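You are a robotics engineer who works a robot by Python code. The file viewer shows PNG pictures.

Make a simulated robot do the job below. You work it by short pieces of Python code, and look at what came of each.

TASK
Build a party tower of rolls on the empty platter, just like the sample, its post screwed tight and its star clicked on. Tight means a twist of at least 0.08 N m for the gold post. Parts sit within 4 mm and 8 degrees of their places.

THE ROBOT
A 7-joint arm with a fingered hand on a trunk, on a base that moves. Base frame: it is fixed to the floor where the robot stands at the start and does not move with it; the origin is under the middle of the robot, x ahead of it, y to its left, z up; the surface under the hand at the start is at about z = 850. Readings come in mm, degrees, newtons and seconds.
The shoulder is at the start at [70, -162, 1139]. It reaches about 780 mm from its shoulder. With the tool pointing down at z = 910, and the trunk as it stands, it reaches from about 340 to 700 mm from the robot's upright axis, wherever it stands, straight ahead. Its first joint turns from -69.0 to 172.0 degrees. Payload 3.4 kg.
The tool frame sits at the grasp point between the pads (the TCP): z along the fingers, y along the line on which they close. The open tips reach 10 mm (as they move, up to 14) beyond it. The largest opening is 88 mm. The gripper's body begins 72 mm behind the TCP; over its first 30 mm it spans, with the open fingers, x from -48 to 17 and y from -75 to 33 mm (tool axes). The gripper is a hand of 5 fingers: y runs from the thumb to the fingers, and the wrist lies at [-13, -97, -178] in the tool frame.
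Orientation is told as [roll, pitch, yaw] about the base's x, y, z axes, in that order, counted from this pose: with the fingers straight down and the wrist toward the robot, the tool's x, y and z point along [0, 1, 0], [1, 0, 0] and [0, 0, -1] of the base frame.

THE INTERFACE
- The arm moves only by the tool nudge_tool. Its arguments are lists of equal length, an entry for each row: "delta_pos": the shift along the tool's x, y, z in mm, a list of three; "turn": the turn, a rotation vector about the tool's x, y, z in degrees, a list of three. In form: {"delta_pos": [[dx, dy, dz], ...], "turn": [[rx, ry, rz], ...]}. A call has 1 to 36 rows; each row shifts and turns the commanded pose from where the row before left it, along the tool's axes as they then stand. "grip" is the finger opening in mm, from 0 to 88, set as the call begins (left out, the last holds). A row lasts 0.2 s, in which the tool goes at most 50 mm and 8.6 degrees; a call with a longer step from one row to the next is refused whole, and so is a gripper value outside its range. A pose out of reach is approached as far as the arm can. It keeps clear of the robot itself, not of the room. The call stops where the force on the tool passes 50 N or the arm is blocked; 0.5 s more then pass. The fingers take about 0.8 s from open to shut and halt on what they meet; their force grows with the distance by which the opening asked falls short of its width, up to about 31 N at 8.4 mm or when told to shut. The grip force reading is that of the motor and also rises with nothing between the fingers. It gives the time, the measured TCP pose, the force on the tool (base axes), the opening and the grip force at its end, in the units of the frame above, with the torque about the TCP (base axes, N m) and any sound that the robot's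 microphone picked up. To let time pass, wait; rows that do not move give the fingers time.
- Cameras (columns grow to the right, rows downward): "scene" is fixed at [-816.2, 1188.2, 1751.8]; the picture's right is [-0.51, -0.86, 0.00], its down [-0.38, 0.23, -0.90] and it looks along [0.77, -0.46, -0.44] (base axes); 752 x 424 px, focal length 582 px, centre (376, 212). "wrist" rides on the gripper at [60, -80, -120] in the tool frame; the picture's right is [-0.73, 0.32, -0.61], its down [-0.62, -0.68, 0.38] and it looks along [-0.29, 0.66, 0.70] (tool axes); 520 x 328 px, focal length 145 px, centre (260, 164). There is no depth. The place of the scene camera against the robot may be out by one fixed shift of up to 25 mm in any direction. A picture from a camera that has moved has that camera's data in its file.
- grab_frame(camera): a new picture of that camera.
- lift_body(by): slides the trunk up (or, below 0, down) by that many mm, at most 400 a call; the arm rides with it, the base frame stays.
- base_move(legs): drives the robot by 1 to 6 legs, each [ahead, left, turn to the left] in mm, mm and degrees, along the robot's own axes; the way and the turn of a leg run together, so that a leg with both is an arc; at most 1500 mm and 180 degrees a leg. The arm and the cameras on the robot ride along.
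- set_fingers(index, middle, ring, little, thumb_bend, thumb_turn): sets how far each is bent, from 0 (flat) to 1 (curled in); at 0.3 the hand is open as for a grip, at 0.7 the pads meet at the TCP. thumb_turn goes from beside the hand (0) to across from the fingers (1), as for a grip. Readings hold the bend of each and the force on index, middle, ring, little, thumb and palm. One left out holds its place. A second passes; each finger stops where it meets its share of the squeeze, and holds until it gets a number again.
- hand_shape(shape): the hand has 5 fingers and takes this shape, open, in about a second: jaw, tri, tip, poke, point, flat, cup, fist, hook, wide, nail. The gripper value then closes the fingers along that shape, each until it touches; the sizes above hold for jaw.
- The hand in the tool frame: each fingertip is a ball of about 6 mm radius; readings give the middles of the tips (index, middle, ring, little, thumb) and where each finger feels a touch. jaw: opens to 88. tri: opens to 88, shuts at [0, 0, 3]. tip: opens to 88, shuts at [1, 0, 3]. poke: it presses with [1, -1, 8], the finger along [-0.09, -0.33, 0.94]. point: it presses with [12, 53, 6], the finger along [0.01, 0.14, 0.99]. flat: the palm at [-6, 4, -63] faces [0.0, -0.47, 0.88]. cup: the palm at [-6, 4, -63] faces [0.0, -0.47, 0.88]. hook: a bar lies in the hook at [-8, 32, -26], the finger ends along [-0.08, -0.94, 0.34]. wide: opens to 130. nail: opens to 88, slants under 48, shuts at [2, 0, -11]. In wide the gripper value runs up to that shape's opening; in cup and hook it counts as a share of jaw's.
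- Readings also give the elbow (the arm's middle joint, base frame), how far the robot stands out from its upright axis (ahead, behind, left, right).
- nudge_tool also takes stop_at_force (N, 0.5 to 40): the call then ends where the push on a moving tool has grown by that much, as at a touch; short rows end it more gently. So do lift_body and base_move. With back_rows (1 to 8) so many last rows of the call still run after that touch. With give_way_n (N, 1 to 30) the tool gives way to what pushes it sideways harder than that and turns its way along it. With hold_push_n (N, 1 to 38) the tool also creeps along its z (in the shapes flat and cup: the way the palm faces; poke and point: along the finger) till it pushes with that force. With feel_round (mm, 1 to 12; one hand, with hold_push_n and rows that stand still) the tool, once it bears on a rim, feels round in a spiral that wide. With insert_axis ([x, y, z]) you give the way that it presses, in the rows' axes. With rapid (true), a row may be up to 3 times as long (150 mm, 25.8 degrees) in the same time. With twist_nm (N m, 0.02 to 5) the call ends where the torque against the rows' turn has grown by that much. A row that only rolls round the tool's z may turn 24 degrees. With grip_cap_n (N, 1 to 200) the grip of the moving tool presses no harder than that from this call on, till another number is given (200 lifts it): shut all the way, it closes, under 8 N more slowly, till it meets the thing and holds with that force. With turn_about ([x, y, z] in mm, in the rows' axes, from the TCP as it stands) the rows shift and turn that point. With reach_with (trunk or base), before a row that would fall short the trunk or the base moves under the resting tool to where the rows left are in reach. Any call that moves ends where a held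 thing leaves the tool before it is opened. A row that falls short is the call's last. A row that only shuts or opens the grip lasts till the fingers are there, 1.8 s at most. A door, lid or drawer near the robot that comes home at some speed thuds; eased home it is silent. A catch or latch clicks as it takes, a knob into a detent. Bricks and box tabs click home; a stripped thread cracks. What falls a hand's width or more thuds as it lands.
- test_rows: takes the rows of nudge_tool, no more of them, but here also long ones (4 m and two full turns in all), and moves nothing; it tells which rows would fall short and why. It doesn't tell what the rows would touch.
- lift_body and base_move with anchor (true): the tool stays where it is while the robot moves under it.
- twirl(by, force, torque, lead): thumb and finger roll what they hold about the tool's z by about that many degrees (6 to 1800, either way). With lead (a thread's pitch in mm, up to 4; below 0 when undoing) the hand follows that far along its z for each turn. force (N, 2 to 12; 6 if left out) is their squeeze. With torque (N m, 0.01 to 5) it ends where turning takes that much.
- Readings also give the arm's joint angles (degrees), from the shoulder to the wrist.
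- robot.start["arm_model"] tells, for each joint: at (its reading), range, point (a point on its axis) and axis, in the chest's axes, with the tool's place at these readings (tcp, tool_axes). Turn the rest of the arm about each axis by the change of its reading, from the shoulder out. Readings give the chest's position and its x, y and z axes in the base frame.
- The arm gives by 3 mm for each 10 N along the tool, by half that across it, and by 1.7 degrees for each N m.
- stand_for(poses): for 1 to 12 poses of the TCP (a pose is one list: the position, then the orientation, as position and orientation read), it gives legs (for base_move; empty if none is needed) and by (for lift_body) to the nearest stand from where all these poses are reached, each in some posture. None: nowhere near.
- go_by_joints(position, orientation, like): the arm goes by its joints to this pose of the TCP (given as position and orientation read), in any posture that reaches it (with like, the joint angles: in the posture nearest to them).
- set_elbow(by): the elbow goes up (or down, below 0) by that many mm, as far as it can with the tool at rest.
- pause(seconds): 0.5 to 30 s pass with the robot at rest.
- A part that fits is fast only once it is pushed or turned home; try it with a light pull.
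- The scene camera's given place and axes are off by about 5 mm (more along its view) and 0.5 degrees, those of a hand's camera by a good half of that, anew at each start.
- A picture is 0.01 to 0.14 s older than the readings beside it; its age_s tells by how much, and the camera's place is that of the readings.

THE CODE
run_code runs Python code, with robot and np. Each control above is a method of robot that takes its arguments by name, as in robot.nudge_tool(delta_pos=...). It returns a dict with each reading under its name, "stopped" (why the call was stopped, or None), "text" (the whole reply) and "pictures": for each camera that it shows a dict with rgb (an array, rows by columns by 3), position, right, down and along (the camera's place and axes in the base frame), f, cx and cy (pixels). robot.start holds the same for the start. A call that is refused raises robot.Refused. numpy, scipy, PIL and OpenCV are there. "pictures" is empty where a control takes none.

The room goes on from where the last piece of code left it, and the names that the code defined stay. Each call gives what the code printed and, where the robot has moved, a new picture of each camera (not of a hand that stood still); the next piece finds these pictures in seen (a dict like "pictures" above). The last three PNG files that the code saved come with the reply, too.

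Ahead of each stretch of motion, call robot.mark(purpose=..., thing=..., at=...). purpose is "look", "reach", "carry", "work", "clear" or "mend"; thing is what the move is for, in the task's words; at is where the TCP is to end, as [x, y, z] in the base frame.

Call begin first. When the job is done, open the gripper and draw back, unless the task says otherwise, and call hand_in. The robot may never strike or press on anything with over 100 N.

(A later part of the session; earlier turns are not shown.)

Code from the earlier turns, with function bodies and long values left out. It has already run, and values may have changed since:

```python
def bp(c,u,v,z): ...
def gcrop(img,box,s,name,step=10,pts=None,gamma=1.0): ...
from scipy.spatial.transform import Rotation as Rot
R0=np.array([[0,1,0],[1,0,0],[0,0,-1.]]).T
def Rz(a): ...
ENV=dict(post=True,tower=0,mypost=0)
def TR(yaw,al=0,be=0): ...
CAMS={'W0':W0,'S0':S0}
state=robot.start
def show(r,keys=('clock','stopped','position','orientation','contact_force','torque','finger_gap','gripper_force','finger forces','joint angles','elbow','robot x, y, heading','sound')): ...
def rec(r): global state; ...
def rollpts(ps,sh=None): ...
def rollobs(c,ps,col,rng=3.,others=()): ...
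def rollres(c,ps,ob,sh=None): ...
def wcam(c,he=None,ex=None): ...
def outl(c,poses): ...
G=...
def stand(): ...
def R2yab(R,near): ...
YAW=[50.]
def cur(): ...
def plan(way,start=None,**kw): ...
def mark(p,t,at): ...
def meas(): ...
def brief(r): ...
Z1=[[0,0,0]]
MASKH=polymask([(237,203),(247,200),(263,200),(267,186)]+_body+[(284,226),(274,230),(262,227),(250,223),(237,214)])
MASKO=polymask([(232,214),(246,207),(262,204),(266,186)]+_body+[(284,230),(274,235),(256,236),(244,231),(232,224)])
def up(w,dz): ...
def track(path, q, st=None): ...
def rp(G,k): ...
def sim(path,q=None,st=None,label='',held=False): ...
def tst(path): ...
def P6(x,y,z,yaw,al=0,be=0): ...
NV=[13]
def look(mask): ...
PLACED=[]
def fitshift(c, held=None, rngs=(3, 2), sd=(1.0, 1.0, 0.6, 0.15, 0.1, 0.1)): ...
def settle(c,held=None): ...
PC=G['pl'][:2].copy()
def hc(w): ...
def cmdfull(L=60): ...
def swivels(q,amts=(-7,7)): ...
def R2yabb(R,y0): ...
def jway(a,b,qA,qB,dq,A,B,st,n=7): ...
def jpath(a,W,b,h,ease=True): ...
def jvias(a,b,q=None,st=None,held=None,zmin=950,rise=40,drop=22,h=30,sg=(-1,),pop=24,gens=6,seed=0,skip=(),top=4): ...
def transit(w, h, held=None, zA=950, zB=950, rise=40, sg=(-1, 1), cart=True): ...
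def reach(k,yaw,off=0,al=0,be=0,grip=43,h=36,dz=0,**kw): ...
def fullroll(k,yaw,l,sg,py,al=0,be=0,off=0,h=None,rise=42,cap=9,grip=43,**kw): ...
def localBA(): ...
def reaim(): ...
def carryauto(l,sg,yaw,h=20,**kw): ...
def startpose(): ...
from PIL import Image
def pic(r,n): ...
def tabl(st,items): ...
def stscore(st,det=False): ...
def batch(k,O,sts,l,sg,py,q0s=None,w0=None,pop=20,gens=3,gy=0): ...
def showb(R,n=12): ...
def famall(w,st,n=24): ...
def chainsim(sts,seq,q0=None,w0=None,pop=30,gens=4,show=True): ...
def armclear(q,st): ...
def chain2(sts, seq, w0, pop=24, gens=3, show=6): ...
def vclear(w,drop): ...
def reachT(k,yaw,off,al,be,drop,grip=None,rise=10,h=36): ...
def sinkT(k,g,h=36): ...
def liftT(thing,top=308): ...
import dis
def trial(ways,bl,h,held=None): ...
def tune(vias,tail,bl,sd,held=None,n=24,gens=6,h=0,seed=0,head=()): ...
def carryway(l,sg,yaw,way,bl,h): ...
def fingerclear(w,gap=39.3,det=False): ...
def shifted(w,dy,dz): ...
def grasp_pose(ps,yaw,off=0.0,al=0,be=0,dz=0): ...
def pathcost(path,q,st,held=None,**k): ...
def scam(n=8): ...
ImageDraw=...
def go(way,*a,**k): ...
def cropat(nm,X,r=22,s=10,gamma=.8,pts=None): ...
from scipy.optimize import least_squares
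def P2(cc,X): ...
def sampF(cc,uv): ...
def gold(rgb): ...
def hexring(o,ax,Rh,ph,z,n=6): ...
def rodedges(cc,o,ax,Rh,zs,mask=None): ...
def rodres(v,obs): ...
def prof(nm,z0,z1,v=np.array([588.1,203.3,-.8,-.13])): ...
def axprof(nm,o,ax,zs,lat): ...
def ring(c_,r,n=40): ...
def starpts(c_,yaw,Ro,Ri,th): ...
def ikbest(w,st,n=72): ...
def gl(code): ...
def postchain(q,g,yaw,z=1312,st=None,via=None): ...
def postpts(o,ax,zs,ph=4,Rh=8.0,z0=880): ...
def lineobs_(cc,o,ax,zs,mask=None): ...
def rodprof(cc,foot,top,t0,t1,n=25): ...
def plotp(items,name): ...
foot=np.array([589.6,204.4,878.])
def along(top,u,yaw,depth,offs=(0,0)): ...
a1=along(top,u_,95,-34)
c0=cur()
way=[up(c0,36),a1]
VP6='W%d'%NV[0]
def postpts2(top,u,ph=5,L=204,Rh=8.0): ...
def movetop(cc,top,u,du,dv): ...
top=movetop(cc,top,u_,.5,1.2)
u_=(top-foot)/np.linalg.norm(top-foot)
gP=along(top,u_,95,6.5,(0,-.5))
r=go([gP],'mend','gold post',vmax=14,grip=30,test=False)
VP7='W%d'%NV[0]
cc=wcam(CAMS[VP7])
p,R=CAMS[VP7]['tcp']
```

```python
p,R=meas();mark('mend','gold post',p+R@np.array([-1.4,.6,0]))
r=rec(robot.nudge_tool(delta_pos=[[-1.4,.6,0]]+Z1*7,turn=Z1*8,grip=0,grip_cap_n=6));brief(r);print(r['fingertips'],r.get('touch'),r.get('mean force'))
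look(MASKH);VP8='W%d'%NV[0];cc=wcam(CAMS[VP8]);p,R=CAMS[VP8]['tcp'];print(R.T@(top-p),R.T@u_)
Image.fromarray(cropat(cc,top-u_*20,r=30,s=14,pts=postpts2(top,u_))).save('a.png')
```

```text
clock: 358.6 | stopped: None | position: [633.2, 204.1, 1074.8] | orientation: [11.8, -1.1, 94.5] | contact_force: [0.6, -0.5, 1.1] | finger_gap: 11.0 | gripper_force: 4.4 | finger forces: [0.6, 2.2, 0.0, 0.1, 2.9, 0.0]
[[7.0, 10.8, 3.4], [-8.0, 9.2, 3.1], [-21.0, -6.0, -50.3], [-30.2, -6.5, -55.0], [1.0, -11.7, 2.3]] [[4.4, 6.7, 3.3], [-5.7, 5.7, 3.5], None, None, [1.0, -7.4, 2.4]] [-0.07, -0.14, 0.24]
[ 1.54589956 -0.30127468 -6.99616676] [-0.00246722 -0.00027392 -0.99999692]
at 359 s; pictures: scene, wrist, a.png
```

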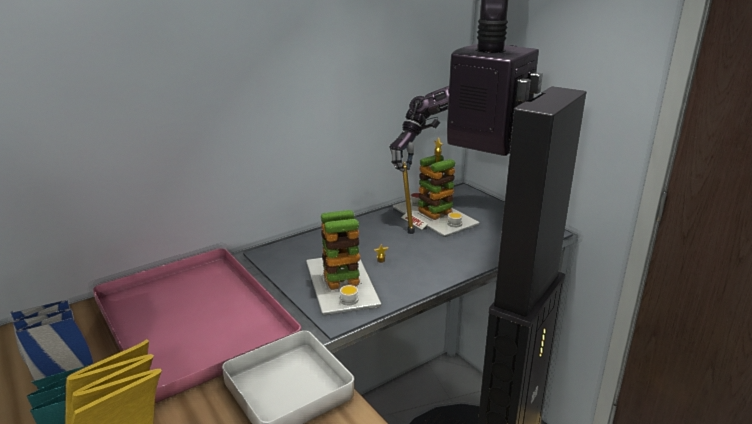

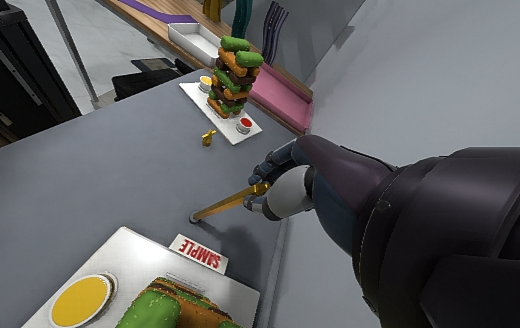

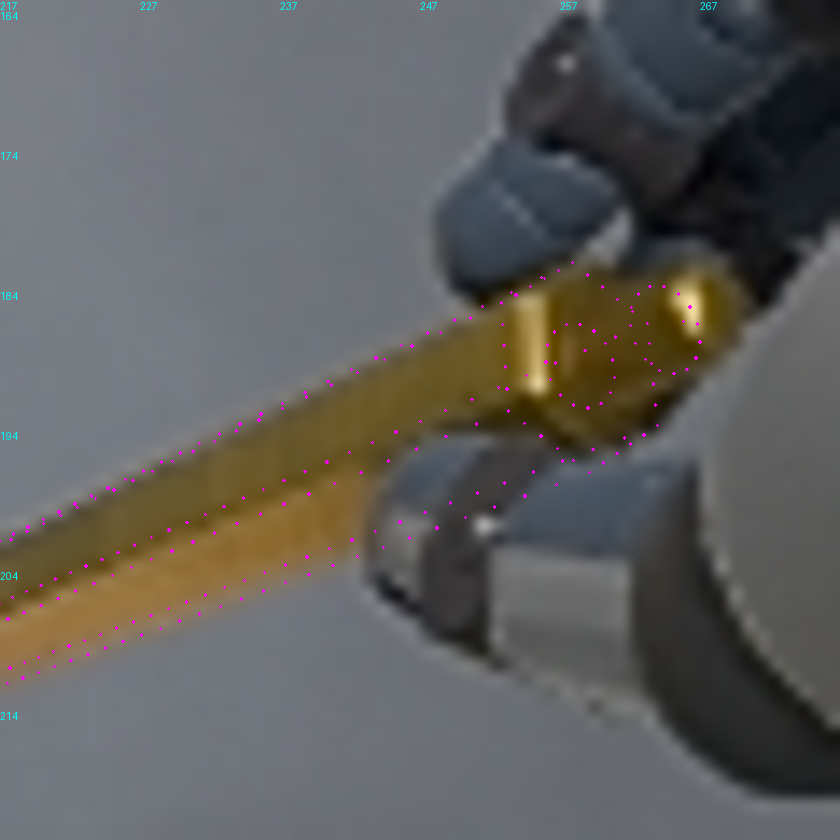

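```python
p,R=meas();mark('carry','gold post',p+R@np.array([0,0,-30]))
r=rec(robot.nudge_tool(delta_pos=[[0,0,0],[0,0,0],[0,0,-3],[0,0,-6],[0,0,-9],[0,0,-12]],turn=Z1*6,grip=0,grip_cap_n=9,stop_at_force=7));show(r);print(r['fingertips'],r.get('touch'),r.get('mean force'))
look(MASKH);VP9='W%d'%NV[0];cc=wcam(CAMS[VP9]);p,R=CAMS[VP9]['tcp'];sc_=scam(10)
tp=p+R@np.array([0,0,-9]);uu=-R[:,2]
Image.fromarray(np.hstack([cropat(cc,tp-uu*210,r=16,s=16),cropat(sc_,tp-uu*215,r=16,s=16)])).save('a.png')
Image.fromarray(cropat(cc,tp-uu*50,r=45,s=9,pts=postpts2(tp,uu))).save('b.png')
```

```text
clock: 360.7 | stopped: None | position: [638.1, 205.2, 1101.5] | orientation: [11.8, -1.0, 94.6] | contact_force: [0.4, -0.6, -1.8] | torque: [0.0, -0.03, 0.0] | finger_gap: 8.0 | gripper_force: 9.0 | finger forces: [3.4, 6.0, 0.0, 0.0, 7.5, 0.0] | joint angles: [56.3, 66.2, -79.1, 92.6, -63.8, 54.3, 122.1] | elbow: [522.4, -68.3, 1367.7] | robot x, y, heading: [158.1, 244.3, 25.0]
[[7.1, 9.9, 1.8], [-5.9, 9.0, 4.1], [-21.6, -3.1, -54.1], [-30.8, -4.7, -60.2], [0.0, -10.9, 3.4]] [[5.4, 6.0, 2.8], [-3.6, 6.2, 5.3], None, None, [0.5, -7.8, 2.1]] None
at 361 s; pictures: scene, wrist, a.png, b.png
```

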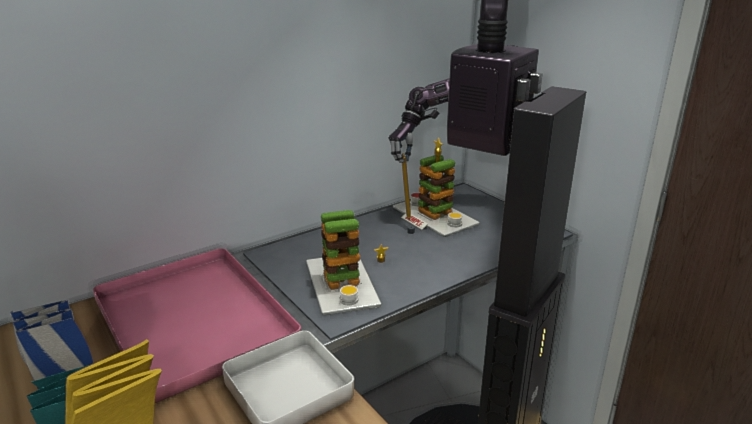

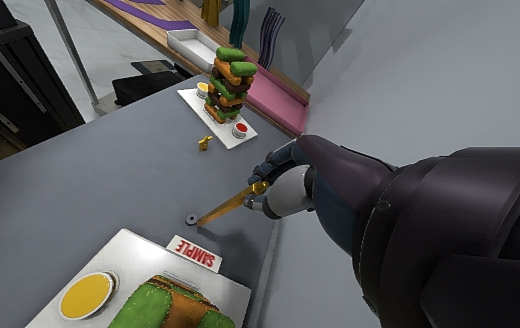

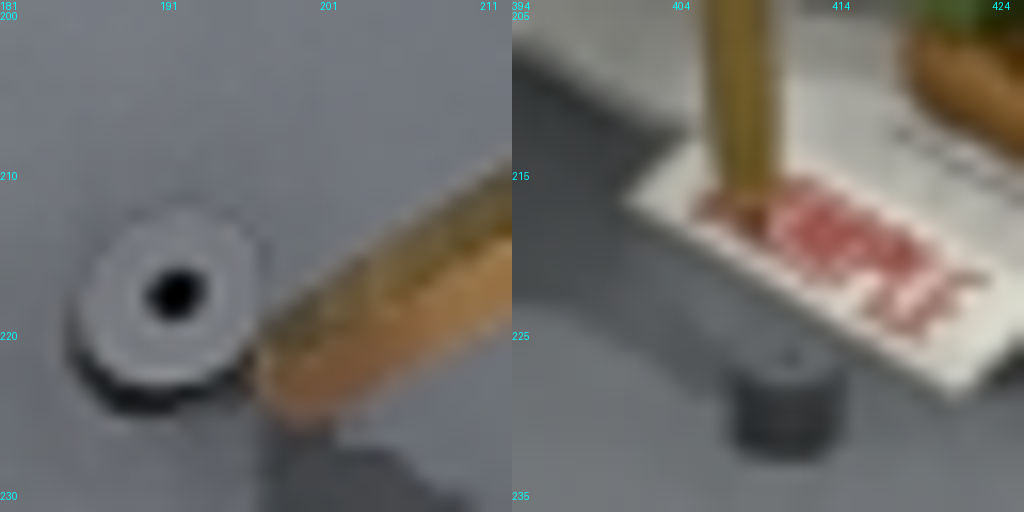

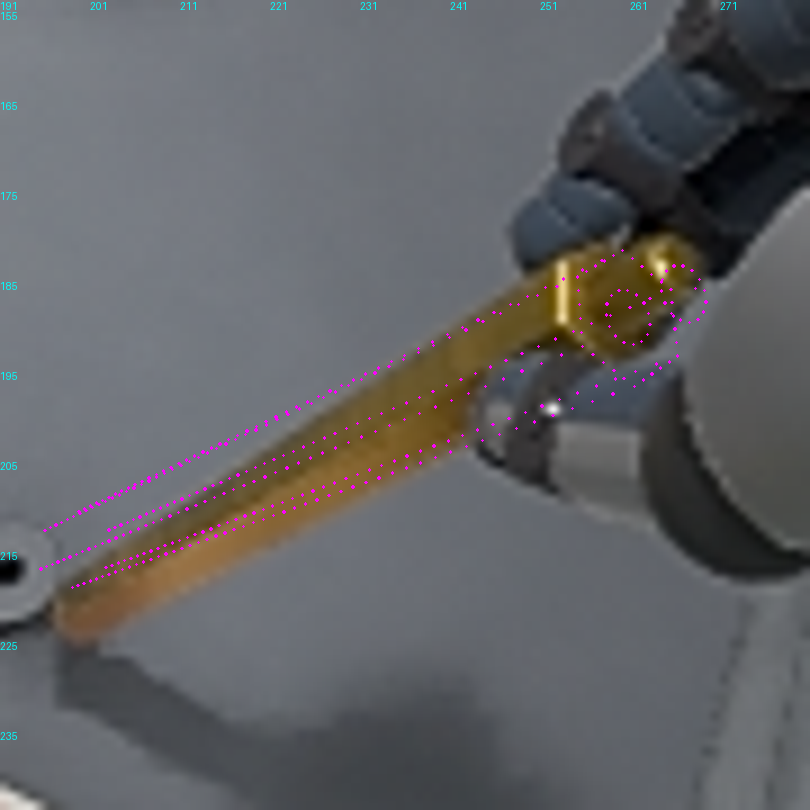

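```python
def rodE(cc,top,u,ts,mask=None,Rh=8.0,rng=4,bgmax=16):
    out=[];Rr=Rot.align_vectors([u],[[0,0,1]])[0].as_matrix();rg=ring(np.zeros(3),Rh*.94,25)@Rr.T
    for t_ in ts:
        c_=top-u*t_;p0,p1=P2(cc,[c_,c_+u*2]);tv=(p1-p0)/np.linalg.norm(p1-p0);n=np.array([-tv[1],tv[0]]);e=(P2(cc,c_+rg)-p0)@n
        for sgn,e0 in((1,e.max()),(-1,-e.min())):
            s=np.arange(max(e0-rng,-e0*.3),e0+rng+.01,.1);uv=p0+sgn*s[:,None]*n
            if mask is not None and mask[uv[:,1].round().astype(int),uv[:,0].round().astype(int)].any(): continue
            g_=gold(np.mean([sampF(cc,uv+k*tv) for k in(-.7,0,.7)],0));bg=g_[-8:].mean()
            if abs(bg)>bgmax or g_.max()<bg+22: continue
            i=np.where(g_>bg+0.35*(g_.max()-bg))[0][-1];ins=g_[max(0,i-16):max(1,i-9)].mean()
            jj=np.where(g_>(ins+bg)/2)[0]
            if len(jj): out.append((t_,sgn,uv[jj[-1]],n))
    return out
def rodR(cc,top,u,E,Rh=7.6):
    Rr=Rot.align_vectors([u],[[0,0,1]])[0].as_matrix();rg=ring(np.zeros(3),Rh,49)@Rr.T;r_=[]
    for t_,sgn,uv,n in E:
        A=P2(cc,top-u*(t_+3)+rg);B=P2(cc,top-u*(t_-3)+rg);T=B-A;N=np.c_[-T[:,1],T[:,0]];N/=np.linalg.norm(N,axis=1)[:,None];N*=np.sign(N@n)[:,None];r_.append((sgn*((A-uv)*N).sum(1)).max())
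    return np.array(r_)
def inhand(v,p,R,zs=-9):
    d=np.array([v[2]/200,v[3]/200,1.]);d/=np.linalg.norm(d);return p+R@(np.array([v[0],v[1],3.])+d*(zs-3)/d[2]),-R@d
def fitpost(cc,sc_,p,R,v0,ends=None,LH=204,verbose=True,tw=(30,190),ts_=(30,190)):
    v=np.r_[v0[:4],0,7.6,7.6]
    for rng in(4,3,2.5):
        top,u=inhand(v,p,R);Ew=rodE(cc,top,u,np.arange(*tw,4),MASKH,rng=rng);Es=rodE(sc_,top,u,np.arange(*ts_,5),rng=rng) if sc_ is not None else []
        def f(x):
            top,u=inhand(x,p,R);r_=[rodR(cc,top,u,Ew,x[5])/.4,(x[:2]-v0[:2])/.8,[x[4]/2.5,(x[5]-7.6)/.4,(x[6]-7.6)/.5]]
            if len(Es): r_.append(rodR(sc_,top+x[4]*sc_['right'],u,Es,x[6])/.3)
            if ends is not None: r_.append((P2(cc,top-u*LH)[0]-ends)/.15)
            return np.concatenate(r_)
        s=least_squares(f,v,loss='soft_l1');v=s.x
    if verbose: print('fit',v.round(2),len(Ew),len(Es),'rms %.2f'%np.sqrt(np.mean(s.fun**2)))
    return v
v=fitpost(cc,sc_,p,R,np.array([.8,.8,-17,-8]),ts_=(30,150));tp,uu=inhand(v,p,R);print(tp,uu,np.degrees(np.arccos(uu[2])))
pts=np.r_[postpts2(tp,uu),[tp-uu*L_ for L_ in(204,208,212,216)]]
Image.fromarray(np.hstack([cropat(cc,tp-uu*200,r=16,s=16,pts=pts),cropat(sc_,tp-uu*205,r=16,s=16,pts=np.array([tp-uu*L_ for L_ in(190,200,210,220)])+v[4]*sc_['right'])])).save('a.png')
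Image.fromarray(np.hstack([cropat(cc,tp-uu*10,r=20,s=14,pts=pts),cropat(sc_,tp,r=14,s=20,pts=np.array([tp-uu*L_ for L_ in(-12,0,10,20)])+v[4]*sc_['right'])])).save('b.png')
```

```text
fit [  1.21   1.31 -12.4   -7.68  -1.38   7.36   7.03] 71 48 rms 0.27
[ 637.07194886  206.75957554 1111.51011447] [0.14094607 0.03197601 0.98950075] 8.309931210082365
at 361 s; pictures: a.png, b.png
```

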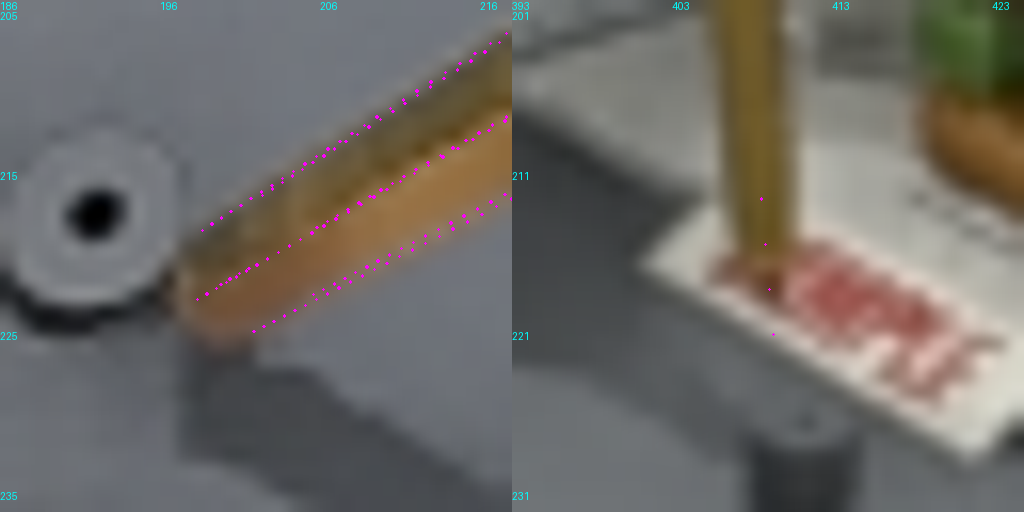

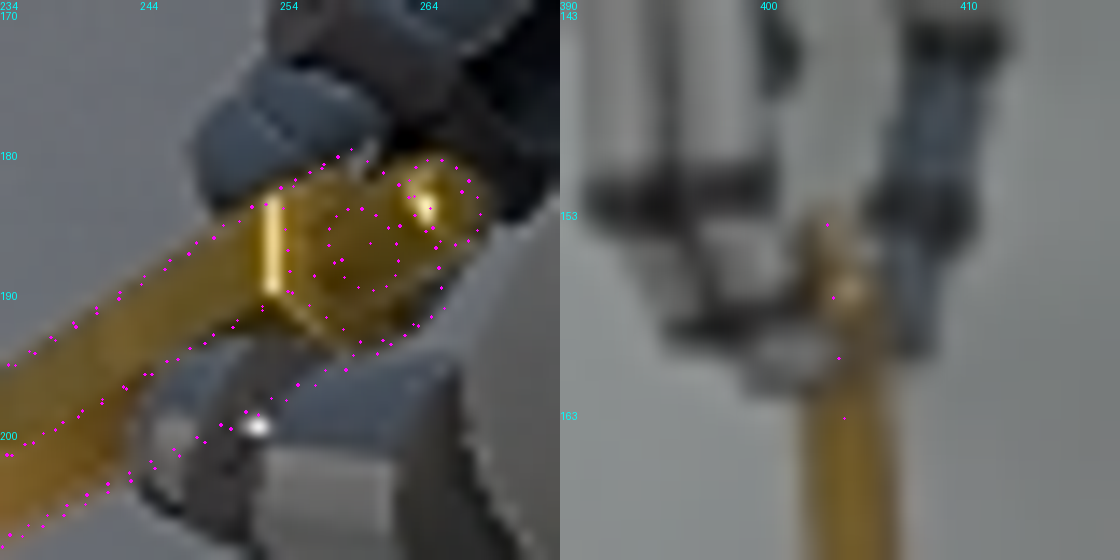

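```python
HP=np.array([[v[0]+v[2]*s_,v[1]+v[3]*s_,3+200*s_,9] for s_ in np.linspace(.1,1,12)])
wT=P6(PC[0],PC[1],1298,138,0,0)
way=[P6(625,225,1190,100,0,6),P6(520,410,1306,126,0,0),wT]
path=plan(way,vmax=26,blend=[80,100]);sim(path);pathcost(path,np.array(state['joint angles']),stand(),held=HP,verbose=True);print(tst(path))
T=track(path,state['joint angles']);print(T[-1].round(0))
for via in[P6(520,410,1306,126,0,12),P6(520,410,1306,126,10,0),P6(520,410,1306,126,-10,0),P6(560,430,1306,126,0,0),P6(480,380,1306,126,0,0),P6(520,410,1306,105,0,0)]:
    print(via,track(plan([way[0],via,wT],vmax=26,blend=[80,100]),state['joint angles'])[-1].round(0))
```

```text
21 rows err 0 margin 12 (j6 row 13) step 4 end [ 86.   8. -79.  95. -76.  68. 152.] {}
len 14.0 pen 31.0 min margin 13 [ 86.   8. -79.  95. -76.  68. 152.] {'tower': 13} arm 103
every row is in reach
[ 86.   8. -79.  95. -76.  68. 152.   0.]
[ 520.  410. 1306.  126.    0.   12.] [ 86.   8. -79.  95. -76.  67. 151.   0.]
[ 520.  410. 1306.  126.   10.    0.] [ 85.   8. -77.  95. -78.  69. 152.   0.]
[ 520.  410. 1306.  126.  -10.    0.] [ 87.   8. -80.  95. -75.  66. 151.   0.]
[ 560.  430. 1306.  126.    0.    0.] [ 86.   8. -79.  95. -76.  68. 152.   0.]
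[ 480.  380. 1306.  126.    0.    0.] [ 85.   8. -78.  95. -77.  68. 152.   0.]
[ 520.  410. 1306.  105.    0.    0.] [ 95.   9. -90.  95. -66.  58. 148.   0.]
at 361 s; pictures: scene, wrist
```

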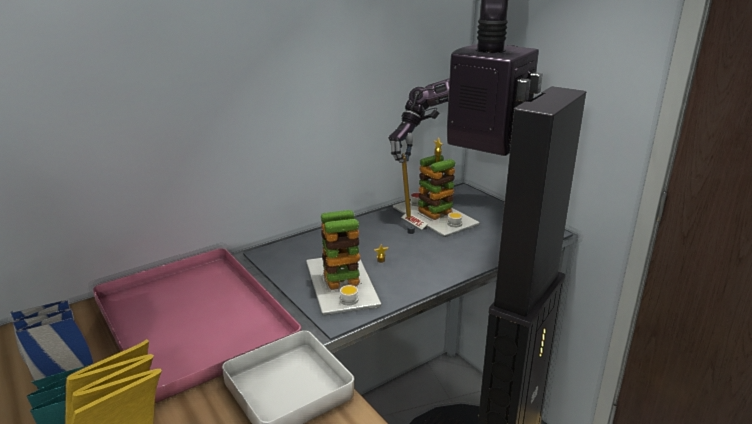

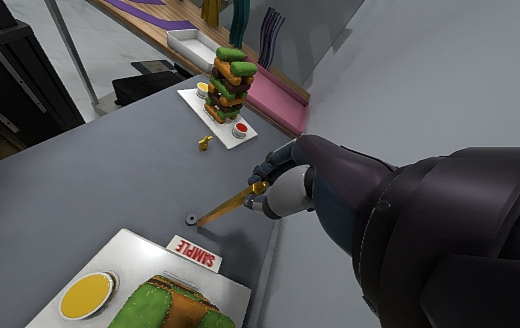

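```python
wS=P6(PC[0]+78,PC[1]-20,1298,136,0,0)
for yv in(96,102,108):
    way=[P6(625,225,1190,96,0,6),P6(565,390,1300,yv,0,0),wS]
    path=plan(way,vmax=26,blend=[80,100]);T=track(list(path)+[wT],state['joint angles']);print(yv,T[-2].round(0),T[-1].round(0),T[:,6].max().round(0),T[:,5].max().round(0))
way=[P6(625,225,1190,96,0,6),P6(565,390,1300,98,0,0),wS]
r=go(way,'carry','gold post',vmax=26,blend=[80,100]);print(r['fingertips'],r.get('touch'),state['joint angles'])
def seepost(v0,**k):
    global cc,sc_,p,R,tp,uu
    look(MASKH);nm='W%d'%NV[0];cc=wcam(CAMS[nm]);p,R=CAMS[nm]['tcp'];sc_=scam(10)
    v=fitpost(cc,sc_,p,R,v0,**k);tp,uu=inhand(v,p,R);print(nm,'top',tp.round(1),'tip',(tp-214*uu).round(1),'tilt',np.degrees(uu[:2]).round(2))
    pts=np.r_[postpts2(tp,uu,ph=5+R2yab(R,YAW[0])[0]-95),[tp-uu*L_ for L_ in(204,214)]]
    Image.fromarray(cropat(cc,tp-uu*60,r=45,s=10,pts=pts)).save('a.png')
    Image.fromarray(cropat(sc_,tp-uu*130,r=55,s=8,pts=np.array([tp-uu*L_ for L_ in(-12,0,50,100,150,204,214)])+v[4]*sc_['right'])).save('b.png')
    return v
v=seepost(np.array([1.0,1.0,-8,-8]))
```

```text
96 [ 87.  15. -80.  87. -69.  70. 139.   0.] [ 89.   9. -82.  95. -73.  65. 151.   0.] 172.0 70.0
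102 [ 84.  14. -76.  87. -73.  74. 140.   0.] [ 85.   8. -78.  95. -77.  68. 152.   0.] 166.0 74.0
108 [ 85.  14. -76.  87. -72.  73. 140.   0.] [ 86.   8. -78.  95. -77.  68. 152.   0.] 160.0 73.0
 19 rows err 0 margin 1 (j7 row 11) step 6 end [ 84.  14. -76.  87. -73.  74. 140.] {}
clock: 365.0 | stopped: None | position: [511.5, 525.5, 1299.3] | orientation: [0.3, -0.3, 135.9] | contact_force: [-0.2, 0.1, -1.0] | finger_gap: 7.4 | gripper_force: 9.2 | finger forces: [4.6, 4.0, 0.0, 0.0, 6.5, 0.0]
  joints differ [89.1, 15.2, -82.6, 87.2, -66.9, 68.4, 137.8]
[[7.1, 9.9, 1.8], [-7.2, 6.5, 3.1], [-21.6, -3.1, -54.1], [-30.8, -4.7, -60.2], [1.4, -10.6, 2.3]] [[5.4, 7.5, 2.7], [-5.2, 4.0, 4.2], None, None, [1.7, -6.1, 3.1]] [89.1, 15.2, -82.6, 87.2, -66.9, 68.4, 137.8]
fit [ 2.32  1.95 -0.47 -6.96 -0.57  7.12  6.09] 71 64 rms 0.43
W116 top [ 507.1  526.2 1308.7] tip [ 511.3  521.6 1094.8] tilt [-1.13  1.23]
at 365 s; pictures: scene, wrist, a.png, b.png
```

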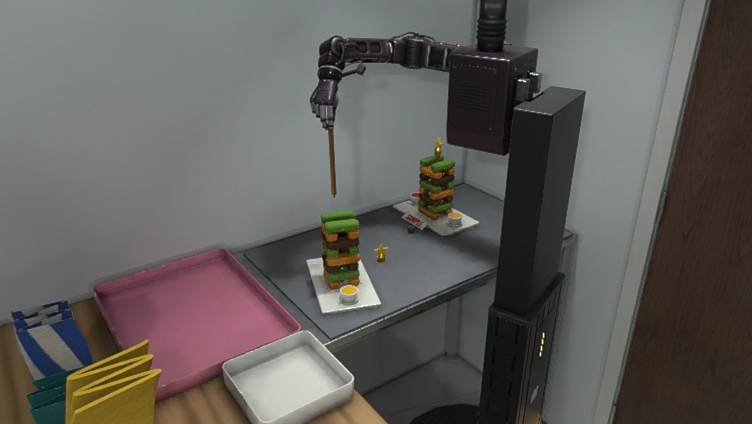

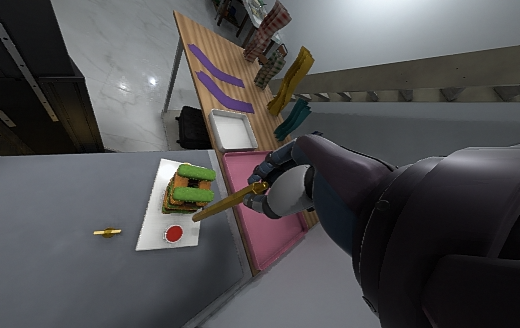

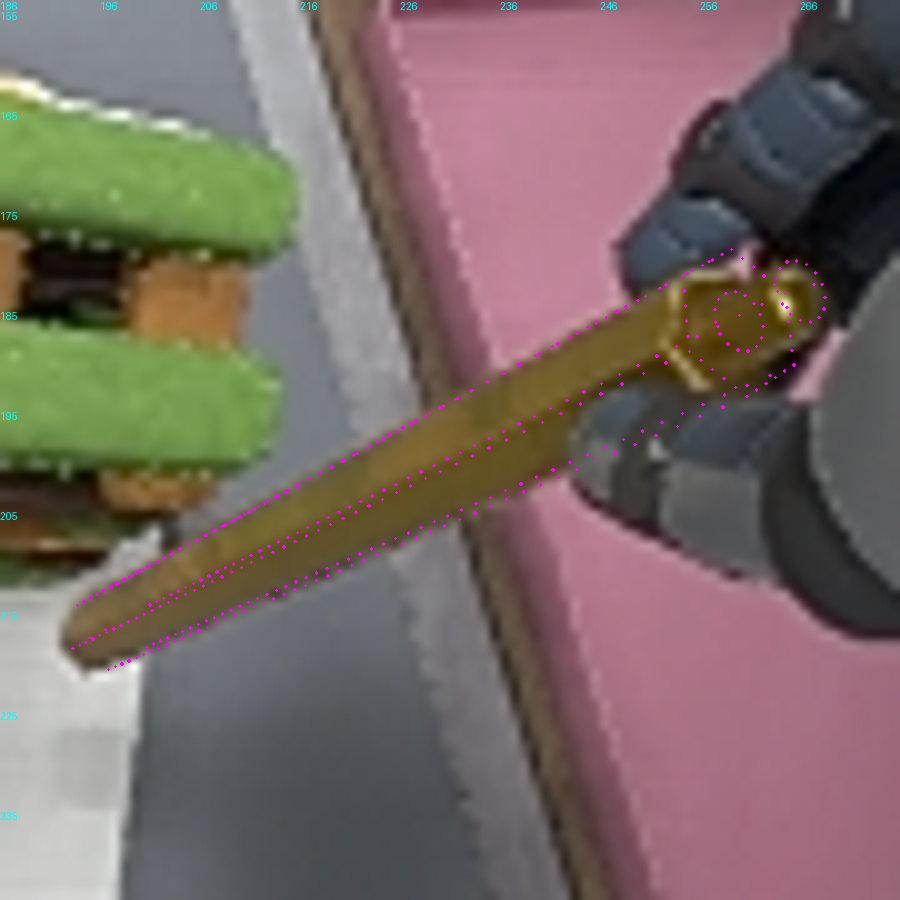

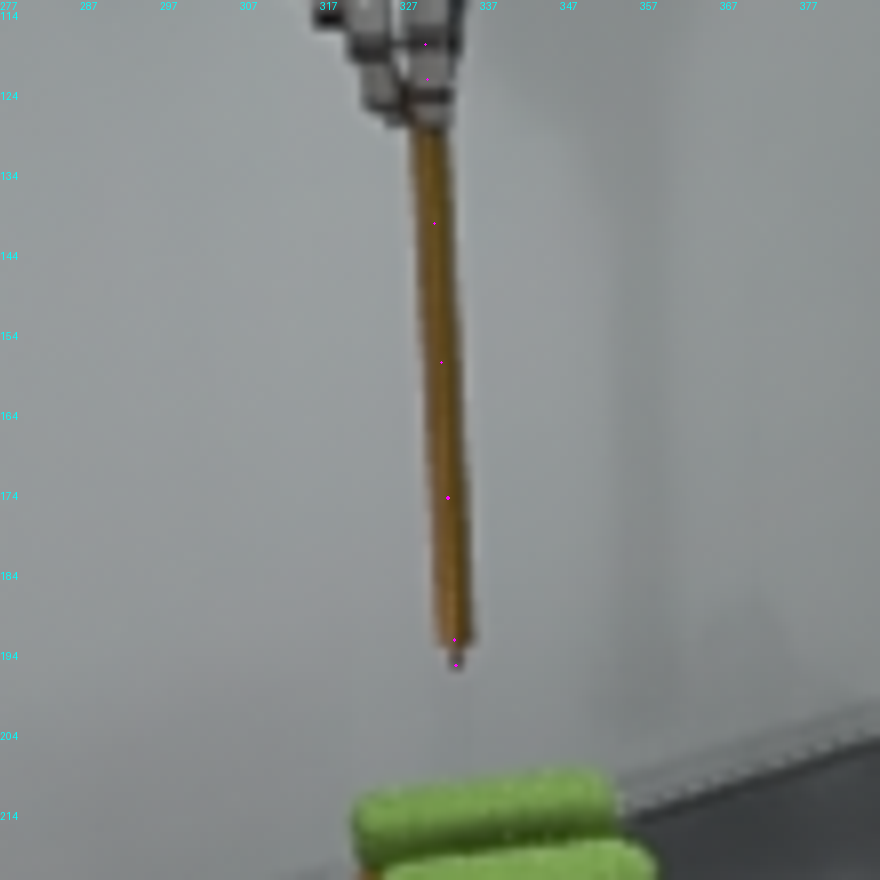

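```python
nm='W%d'%NV[0];VH1=nm
cw=settle(CAMS[nm]);pS,RS=meas();print(pS,CAMS[nm]['tcp'][0],cw['position'],cc['position'])
def shiftcam(c,du,dv): c=dict(c);c['cx']=c['cx']+du;c['cy']=c['cy']+dv;return c
def calscene(sc,keys):
    d=np.zeros(2)
    for it in range(3):
        c=shiftcam(sc,*d);ob=[(rp(G,k),rollobs(c,rp(G,k),k[0],2.5,[rp(G,j) for j in PLACED if j!=k])) for k in keys]
        s=least_squares(lambda x:np.concatenate([np.ravel(rollres(shiftcam(sc,*x),ps,o_)) for ps,o_ in ob]),d,loss='soft_l1',f_scale=.3);d=s.x
    return d,len(s.fun),s.fun.std()
for keys in(PLACED[-4:],PLACED[-8:-4],PLACED[4:8],PLACED[:4],PLACED): print(keys[0],calscene(sc_,keys))
Image.fromarray(cropat(cw,[*PC,1000],r=50,s=9,pts=np.r_[np.concatenate([rollpts(rp(G,k))[::5] for k in PLACED[-2:]]),ring(np.r_[PC,1072.6],7),ring(np.r_[PC,887],3)])).save('a.png')
```

```text
view offset [ 0.01 -1.03  0.4  -0.02  0.01 -0.04] (0.15, [55, 14, 13], [10, 35, 27, 101, 93])
[ 510.35418632  525.25480995 1300.10373305] [ 510.34698394  526.28060237 1299.70279244] [ 526.6594879   425.07284833 1423.05557375] [ 526.7618936   426.12870147 1422.66453816]
OL6b (array([0.14875918, 0.6438568 ]), 154, np.float64(0.32800467808292966))
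GL4a (array([0.02866134, 0.53001983]), 96, np.float64(0.38316231277317825))
Traceback (most recent call last):
  File "code181", line 11, in <module>
    for keys in(PLACED[-4:],PLACED[-8:-4],PLACED[4:8],PLACED[:4],PLACED): print(keys[0],calscene(sc_,keys))
                                                                                        ~~~~~~~~^^^^^^^^^^
  File "code181", line 9, in calscene
    s=least_squares(lambda x:np.concatenate([np.ravel(rollres(shiftcam(sc,*x),ps,o_)) for ps,o_ in ob]),d,loss='soft_l1',f_scale=.3);d=s.x
  File "code181", line 9, in <lambda>
    s=least_squares(lambda x:np.concatenate([np.ravel(rollres(shiftcam(sc,*x),ps,o_)) for ps,o_ in ob]),d,loss='soft_l1',f_scale=.3);d=s.x
                                                      ~~~~~~~^^^^^^^^^^^^^^^^^^^^^^^
TypeError: 'NoneType' object is not subscriptable
at 365 s; pictures: none, as the robot has not moved
```

```python
def endobs(cc,top,u,LH=204):
    b=top-u*LH;p0,p1=P2(cc,[b,b+u*5]);tv=(p0-p1)/np.linalg.norm(p0-p1);n=np.array([-tv[1],tv[0]]);out=[]
    for a in np.radians([-50,-25,0,25,50]):
        d=tv*np.cos(a)+n*np.sin(a);s=np.arange(0,7,.05);rgb=sampF(cc,p0+s[:,None]*d);g_=rgb[:,2];ins=g_[10:25].mean();bg=g_[-20:].mean()
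        if abs(bg-ins)<25: continue
        j=np.where((g_-ins)/(bg-ins)>.5)[0][0];out.append((p0+s[j]*d,d))
    return out
def endres(cc,top,u,E,LH,Rh=7.4):
    Rr=Rot.align_vectors([u],[[0,0,1]])[0].as_matrix();A=P2(cc,top-u*LH+ring(np.zeros(3),Rh,73)@Rr.T);c0_=A[:-1].mean(0);r_=[]
    for uv,d in E:
        w_=uv-c0_;an=np.arctan2(*(A-c0_).T[::-1]);rr=np.linalg.norm(A-c0_,axis=1);r_.append(np.interp(np.arctan2(w_[1],w_[0]),an,rr,period=2*np.pi)-np.linalg.norm(w_))
    return np.array(r_)
def fitpost2(cc,sc,p,R,v0,tw=(30,195),ts_=(30,195),useend=True,sshift=.5,bgmax=16):
    v=np.r_[v0[:4],0,7.3,6.3,204.]
    for rng in(3,2.5,2.5):
        top,u=inhand(v,p,R);Ew=rodE(cc,top,u,np.arange(*tw,4),MASKH,rng=rng,bgmax=bgmax);Es=rodE(sc,top,u,np.arange(*ts_,5),rng=rng) if ts_[1]>ts_[0] else [];Ee=endobs(cc,top,u) if useend else []
        def f(x):
            top,u=inhand(x,p,R);r_=[rodR(cc,top,u,Ew,x[5])/.6,(x[:2]-v0[:2])/.8,[x[4]/sshift,(x[5]-7.3)/.4,(x[6]-6.3)/.8,(x[7]-204)/1.5]]
            if len(Es): r_.append(rodR(sc,top+x[4]*sc['right'],u,Es,x[6])/.6)
            if len(Ee): r_.append(endres(cc,top,u,Ee,x[7])/.3)
            return np.concatenate(r_)
        s=least_squares(f,v,loss='soft_l1');v=s.x
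    top,u=inhand(v,p,R);print('fit',v.round(2),len(Ew),len(Es),len(Ee),'rms %.2f'%np.sqrt(np.mean(s.fun**2)),'top',top.round(1),'tip',(top-213.5*u).round(1),'tilt',np.degrees(u[:2]).round(2));return v
sc2=shiftcam(sc_,.1,.6);v0=np.array([1.8,1.5,-.5,-7])
va=fitpost2(cw,sc2,pS,RS,v0);vb=fitpost2(cw,sc2,pS,RS,v0,useend=False);vc=fitpost2(cw,sc2,pS,RS,v0,ts_=(0,0))
print(G['pl'],PC)
```

```text
fit [  2.25   2.09  -0.24  -7.45  -1.53   7.12   6.09 205.18] 75 66 5 rms 0.34 top [ 507.   525.4 1309.1] tip [ 511.6  520.3 1095.7] tilt [-1.23  1.37]
fit [  1.66   2.91  -0.86  -6.31  -0.4    7.23   6.07 204.  ] 75 66 0 rms 0.25 top [ 506.9  526.3 1309.1] tip [ 511.   522.5 1095.7] tilt [-1.12  1.01]
fit [  2.43   1.82  -0.16  -7.54   0.     7.1    6.3  204.12] 75 0 5 rms 0.26 top [ 507.1  525.1 1309.1] tip [ 511.7  519.8 1095.7] tilt [-1.23  1.4 ]
[431.55752075 546.12807331 -16.01871941] [431.52825133 546.06105481]
at 365 s; pictures: none, as the robot has not moved
```

```python
np.set_printoptions(linewidth=200)
F=sc_['F']
for vv in(140,160,180,188,190,193,194,195):
    print(vv,[F[vv,u,:].round(0).astype(int).tolist() for u in range(326,339)] if vv in(188,194) else '')
    row=F[vv,322:343,2];bg=np.linspace(row[:3].mean(),row[-3:].mean(),len(row));d=np.clip(bg-row,0,None);d[d<4]=0
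    print('   blue centroid %.2f width %.2f'%((d*np.arange(322,343)).sum()/d.sum(),d.sum()/d.max()))
for lab,vv in(('a',va),('b',vb),('c',vc)):
    t_,u=inhand(vv,pS,RS);Pj=P2(sc2,[t_-u*L_ for L_ in np.arange(0,220,1.)]);print(lab,[round(np.interp(y,Pj[:,1],Pj[:,0]),2) for y in(140,160,180,188,190,194)])
Image.fromarray(cropat(sc2,[*PC,1050],r=28,s=16,pts=np.concatenate([np.r_[rollpts(rp(G,k))[::3]] for k in PLACED[-2:]]))).save('b.png')
gcrop(sc2['rgb'],(315,205,367,245),18,'b.png',pts=outl(sc2,[rp(G,k) for k in PLACED[-4:]]))
gcrop(cw['rgb'],(150,150,230,230),11,'a.png',pts=outl(cw,[rp(G,k) for k in PLACED[-4:]]))
```

```text
140 
   blue centroid 330.82 width 4.60
160 
   blue centroid 331.91 width 4.42
180 
   blue centroid 332.93 width 4.34
188 [[127, 131, 133], [127, 131, 133], [126, 130, 133], [129, 131, 133], [136, 131, 128], [104, 87, 71], [92, 65, 34], [99, 72, 34], [64, 45, 14], [68, 59, 44], [122, 122, 118], [128, 132, 134], [124, 130, 131]]
   blue centroid 333.20 width 4.09
190 
   blue centroid 333.32 width 4.17
193 
   blue centroid 333.64 width 3.97
194 [[124, 129, 130], [124, 128, 129], [123, 128, 130], [124, 128, 129], [126, 128, 127], [115, 109, 104], [98, 83, 69], [89, 69, 48], [60, 44, 26], [76, 68, 59], [107, 106, 104], [125, 128, 129], [123, 128, 129]]
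   blue centroid 333.56 width 3.53
195 
   blue centroid 333.61 width 2.22
a [np.float64(331.34), np.float64(332.34), np.float64(333.33), np.float64(333.73), np.float64(333.83), np.float64(334.03)]
b [np.float64(330.97), np.float64(331.87), np.float64(332.77), np.float64(333.13), np.float64(333.22), np.float64(333.41)]
c [np.float64(331.45), np.float64(332.45), np.float64(333.46), np.float64(333.86), np.float64(333.96), np.float64(334.16)]
at 365 s; pictures: b.png, a.png
```

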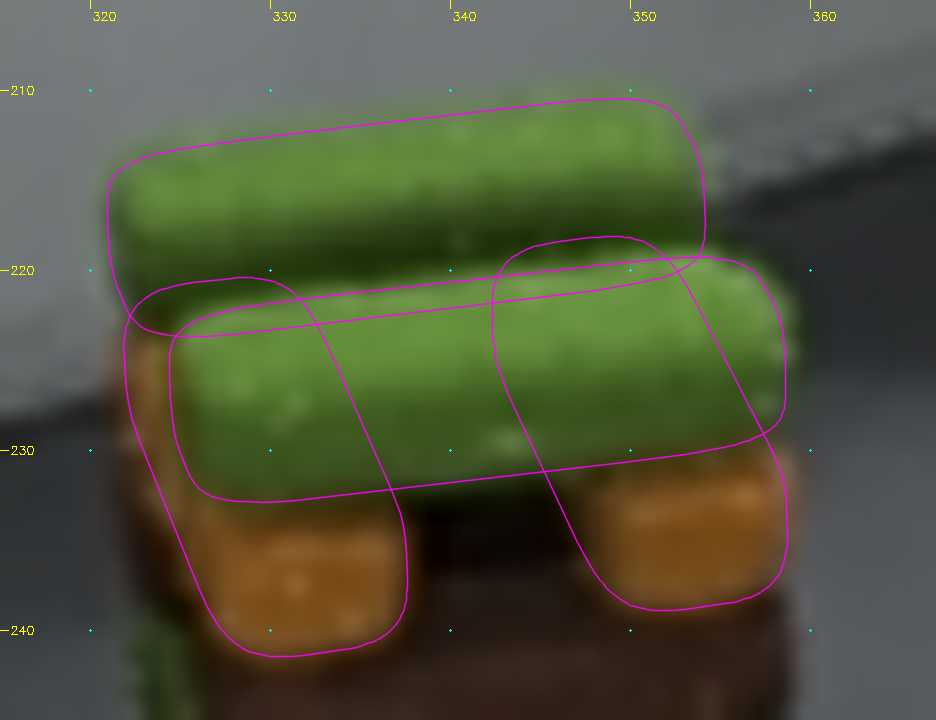

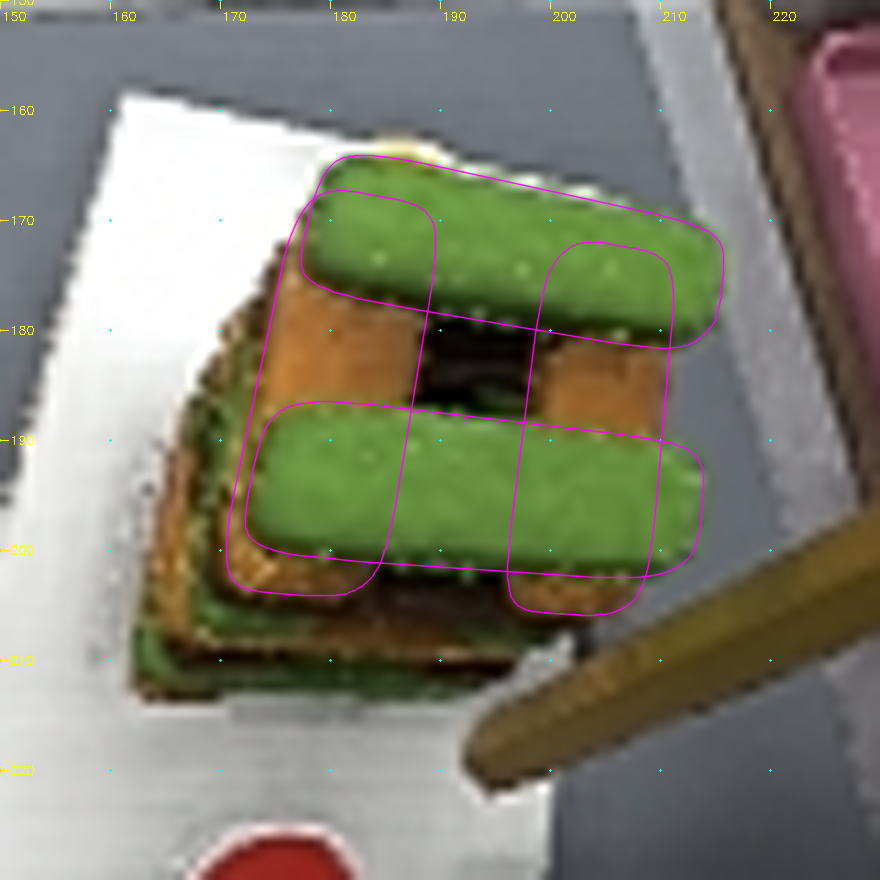

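```python
look(MASKH);nm='W%d'%NV[0];print(np.abs(CAMS[nm]['F']-CAMS[VH1]['F'])[180:225,188:245].max())
cw=settle(CAMS[nm]);pS,RS=meas();sc_=scam(12);sc2=shiftcam(sc_,.25,.6)
va=fitpost2(cw,sc2,pS,RS,v0);vb=fitpost2(cw,sc2,pS,RS,v0,useend=False);vc=fitpost2(cw,sc2,pS,RS,v0,ts_=(0,0))
ims=[]
for vv in(vb,vc):
    t_,u=inhand(vv,pS,RS);Rr=Rot.align_vectors([u],[[0,0,1]])[0].as_matrix()
    ims.append(cropat(cw,[511,521,1110],r=10,s=26,gamma=1,pts=np.r_[t_-u*204+ring(np.zeros(3),7.4,40)@Rr.T,t_-u*213.5+ring(np.zeros(3),2.5,16)@Rr.T]))
Image.fromarray(np.hstack(ims)).save('a.png')
```

```text
6.0
view offset [ 0.02 -0.99  0.35 -0.02  0.01 -0.04] (0.15, [55, 14, 13], [9, 6, 33, 27, 101, 93])
fit [  2.19   2.15  -0.18  -7.51  -1.83   7.12   6.1  205.1 ] 75 66 5 rms 0.37 top [ 507.   525.5 1309.1] tip [ 511.6  520.3 1095.7] tilt [-1.23  1.39]
fit [  1.49   3.1   -0.89  -6.11  -0.54   7.26   6.06 204.  ] 75 66 0 rms 0.26 top [ 506.9  526.6 1309.1] tip [ 510.9  523.  1095.6] tilt [-1.08  0.97]
fit [  2.43   1.82  -0.16  -7.53   0.     7.1    6.3  204.11] 75 0 5 rms 0.26 top [ 507.1  525.1 1309.1] tip [ 511.7  519.9 1095.7] tilt [-1.23  1.4 ]
at 365 s; pictures: a.png
```

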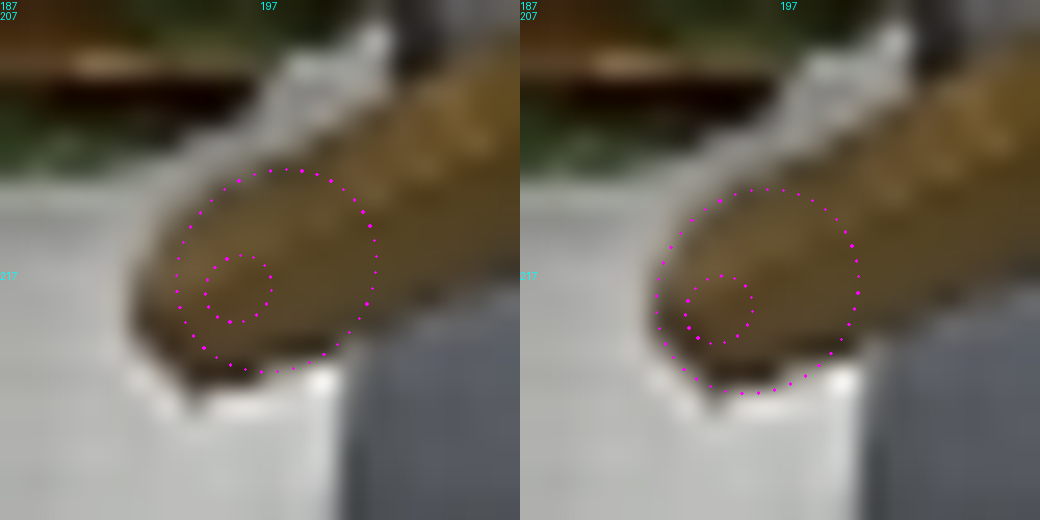

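```python
def plumb(v,yaw,xy,z,gain=1.0):
    d=np.array([v[2]/200,v[3]/200,1.]);d/=np.linalg.norm(d)
    s=least_squares(lambda x:(TR(yaw,*x)@d)[:2],[0,0]).x*gain;R_=TR(yaw,*s);tip=np.array([v[0],v[1],3.])+d*201.5
    return P6(xy[0]-(R_@tip)[0],xy[1]-(R_@tip)[1],z,yaw,*s)
vm=(vb+vc)/2;print(vm.round(2))
PS=np.array([431.55,546.1])
vpred=vm.copy();vpred[3]*=1.25
wT=plumb(vpred,136,PS,1290);print(wT,cur(),cmdfull()[0])
r=go([wT],'carry','gold post',vmax=16);print(r['fingertips'],r.get('touch'),state['joint angles'])
```

```text
[  1.96   2.46  -0.52  -6.82  -0.27   7.18   6.18 204.06]
[ 434.77887311  545.72053091 1290.          136.           -2.44120291    0.15020419] [ 510.36684884  525.2944931  1300.05268612  135.93743159   -0.30083829    0.19698517] [ 510.47761714  525.34061756 1298.88671064]
 8 rows err 0 margin 13 (j6 row 0) step 2 end [ 89.  11. -85.  97. -73.  59. 151.] {}
clock: 367.0 | stopped: None | position: [435.4, 545.1, 1289.3] | orientation: [0.3, -2.2, 136.1] | contact_force: [0.1, -0.5, -1.6] | finger_gap: 6.9 | gripper_force: 8.8 | finger forces: [4.4, 4.3, 0.0, 0.1, 6.6, 0.0]
[[7.1, 9.9, 1.8], [-6.4, 7.7, 4.2], [-21.6, -3.1, -54.1], [-30.8, -4.7, -60.2], [1.4, -10.6, 2.3]] [[5.9, 6.8, 2.5], [-3.8, 5.2, 4.0], None, None, [1.4, -7.1, 3.0]] [88.7, 10.7, -85.3, 96.6, -72.4, 59.6, 150.5]
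at 367 s; pictures: scene, wrist
```

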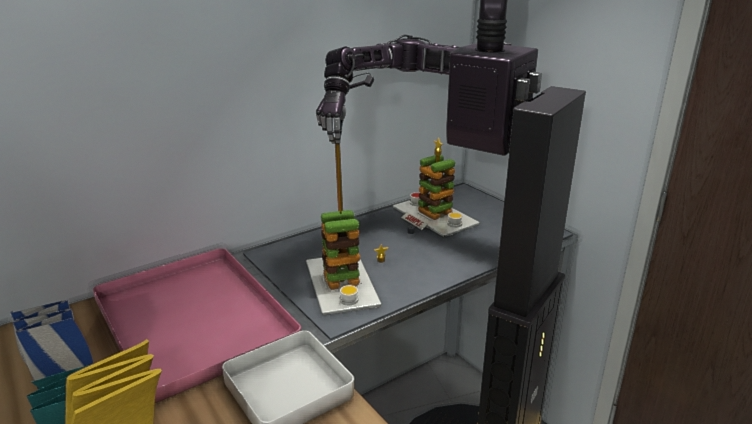

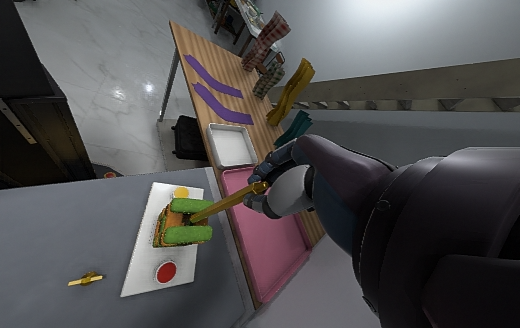

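```python
look(MASKH);nm='W%d'%NV[0];VH2=nm
gcrop(CAMS[nm]['rgb'],(165,170,275,245),9,'a.png',gamma=.8)
sc_=scam(12);sc2=shiftcam(sc_,.2,.6)
gcrop(sc2['rgb'],(315,180,367,240),15,'b.png',pts=outl(sc2,[rp(G,k) for k in PLACED[-2:]]))
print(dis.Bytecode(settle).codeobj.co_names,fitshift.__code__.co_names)
```

```text
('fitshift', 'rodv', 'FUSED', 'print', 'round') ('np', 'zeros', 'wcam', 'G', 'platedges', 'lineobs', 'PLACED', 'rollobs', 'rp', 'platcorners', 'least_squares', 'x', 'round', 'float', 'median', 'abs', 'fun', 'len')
at 367 s; pictures: a.png, b.png
```

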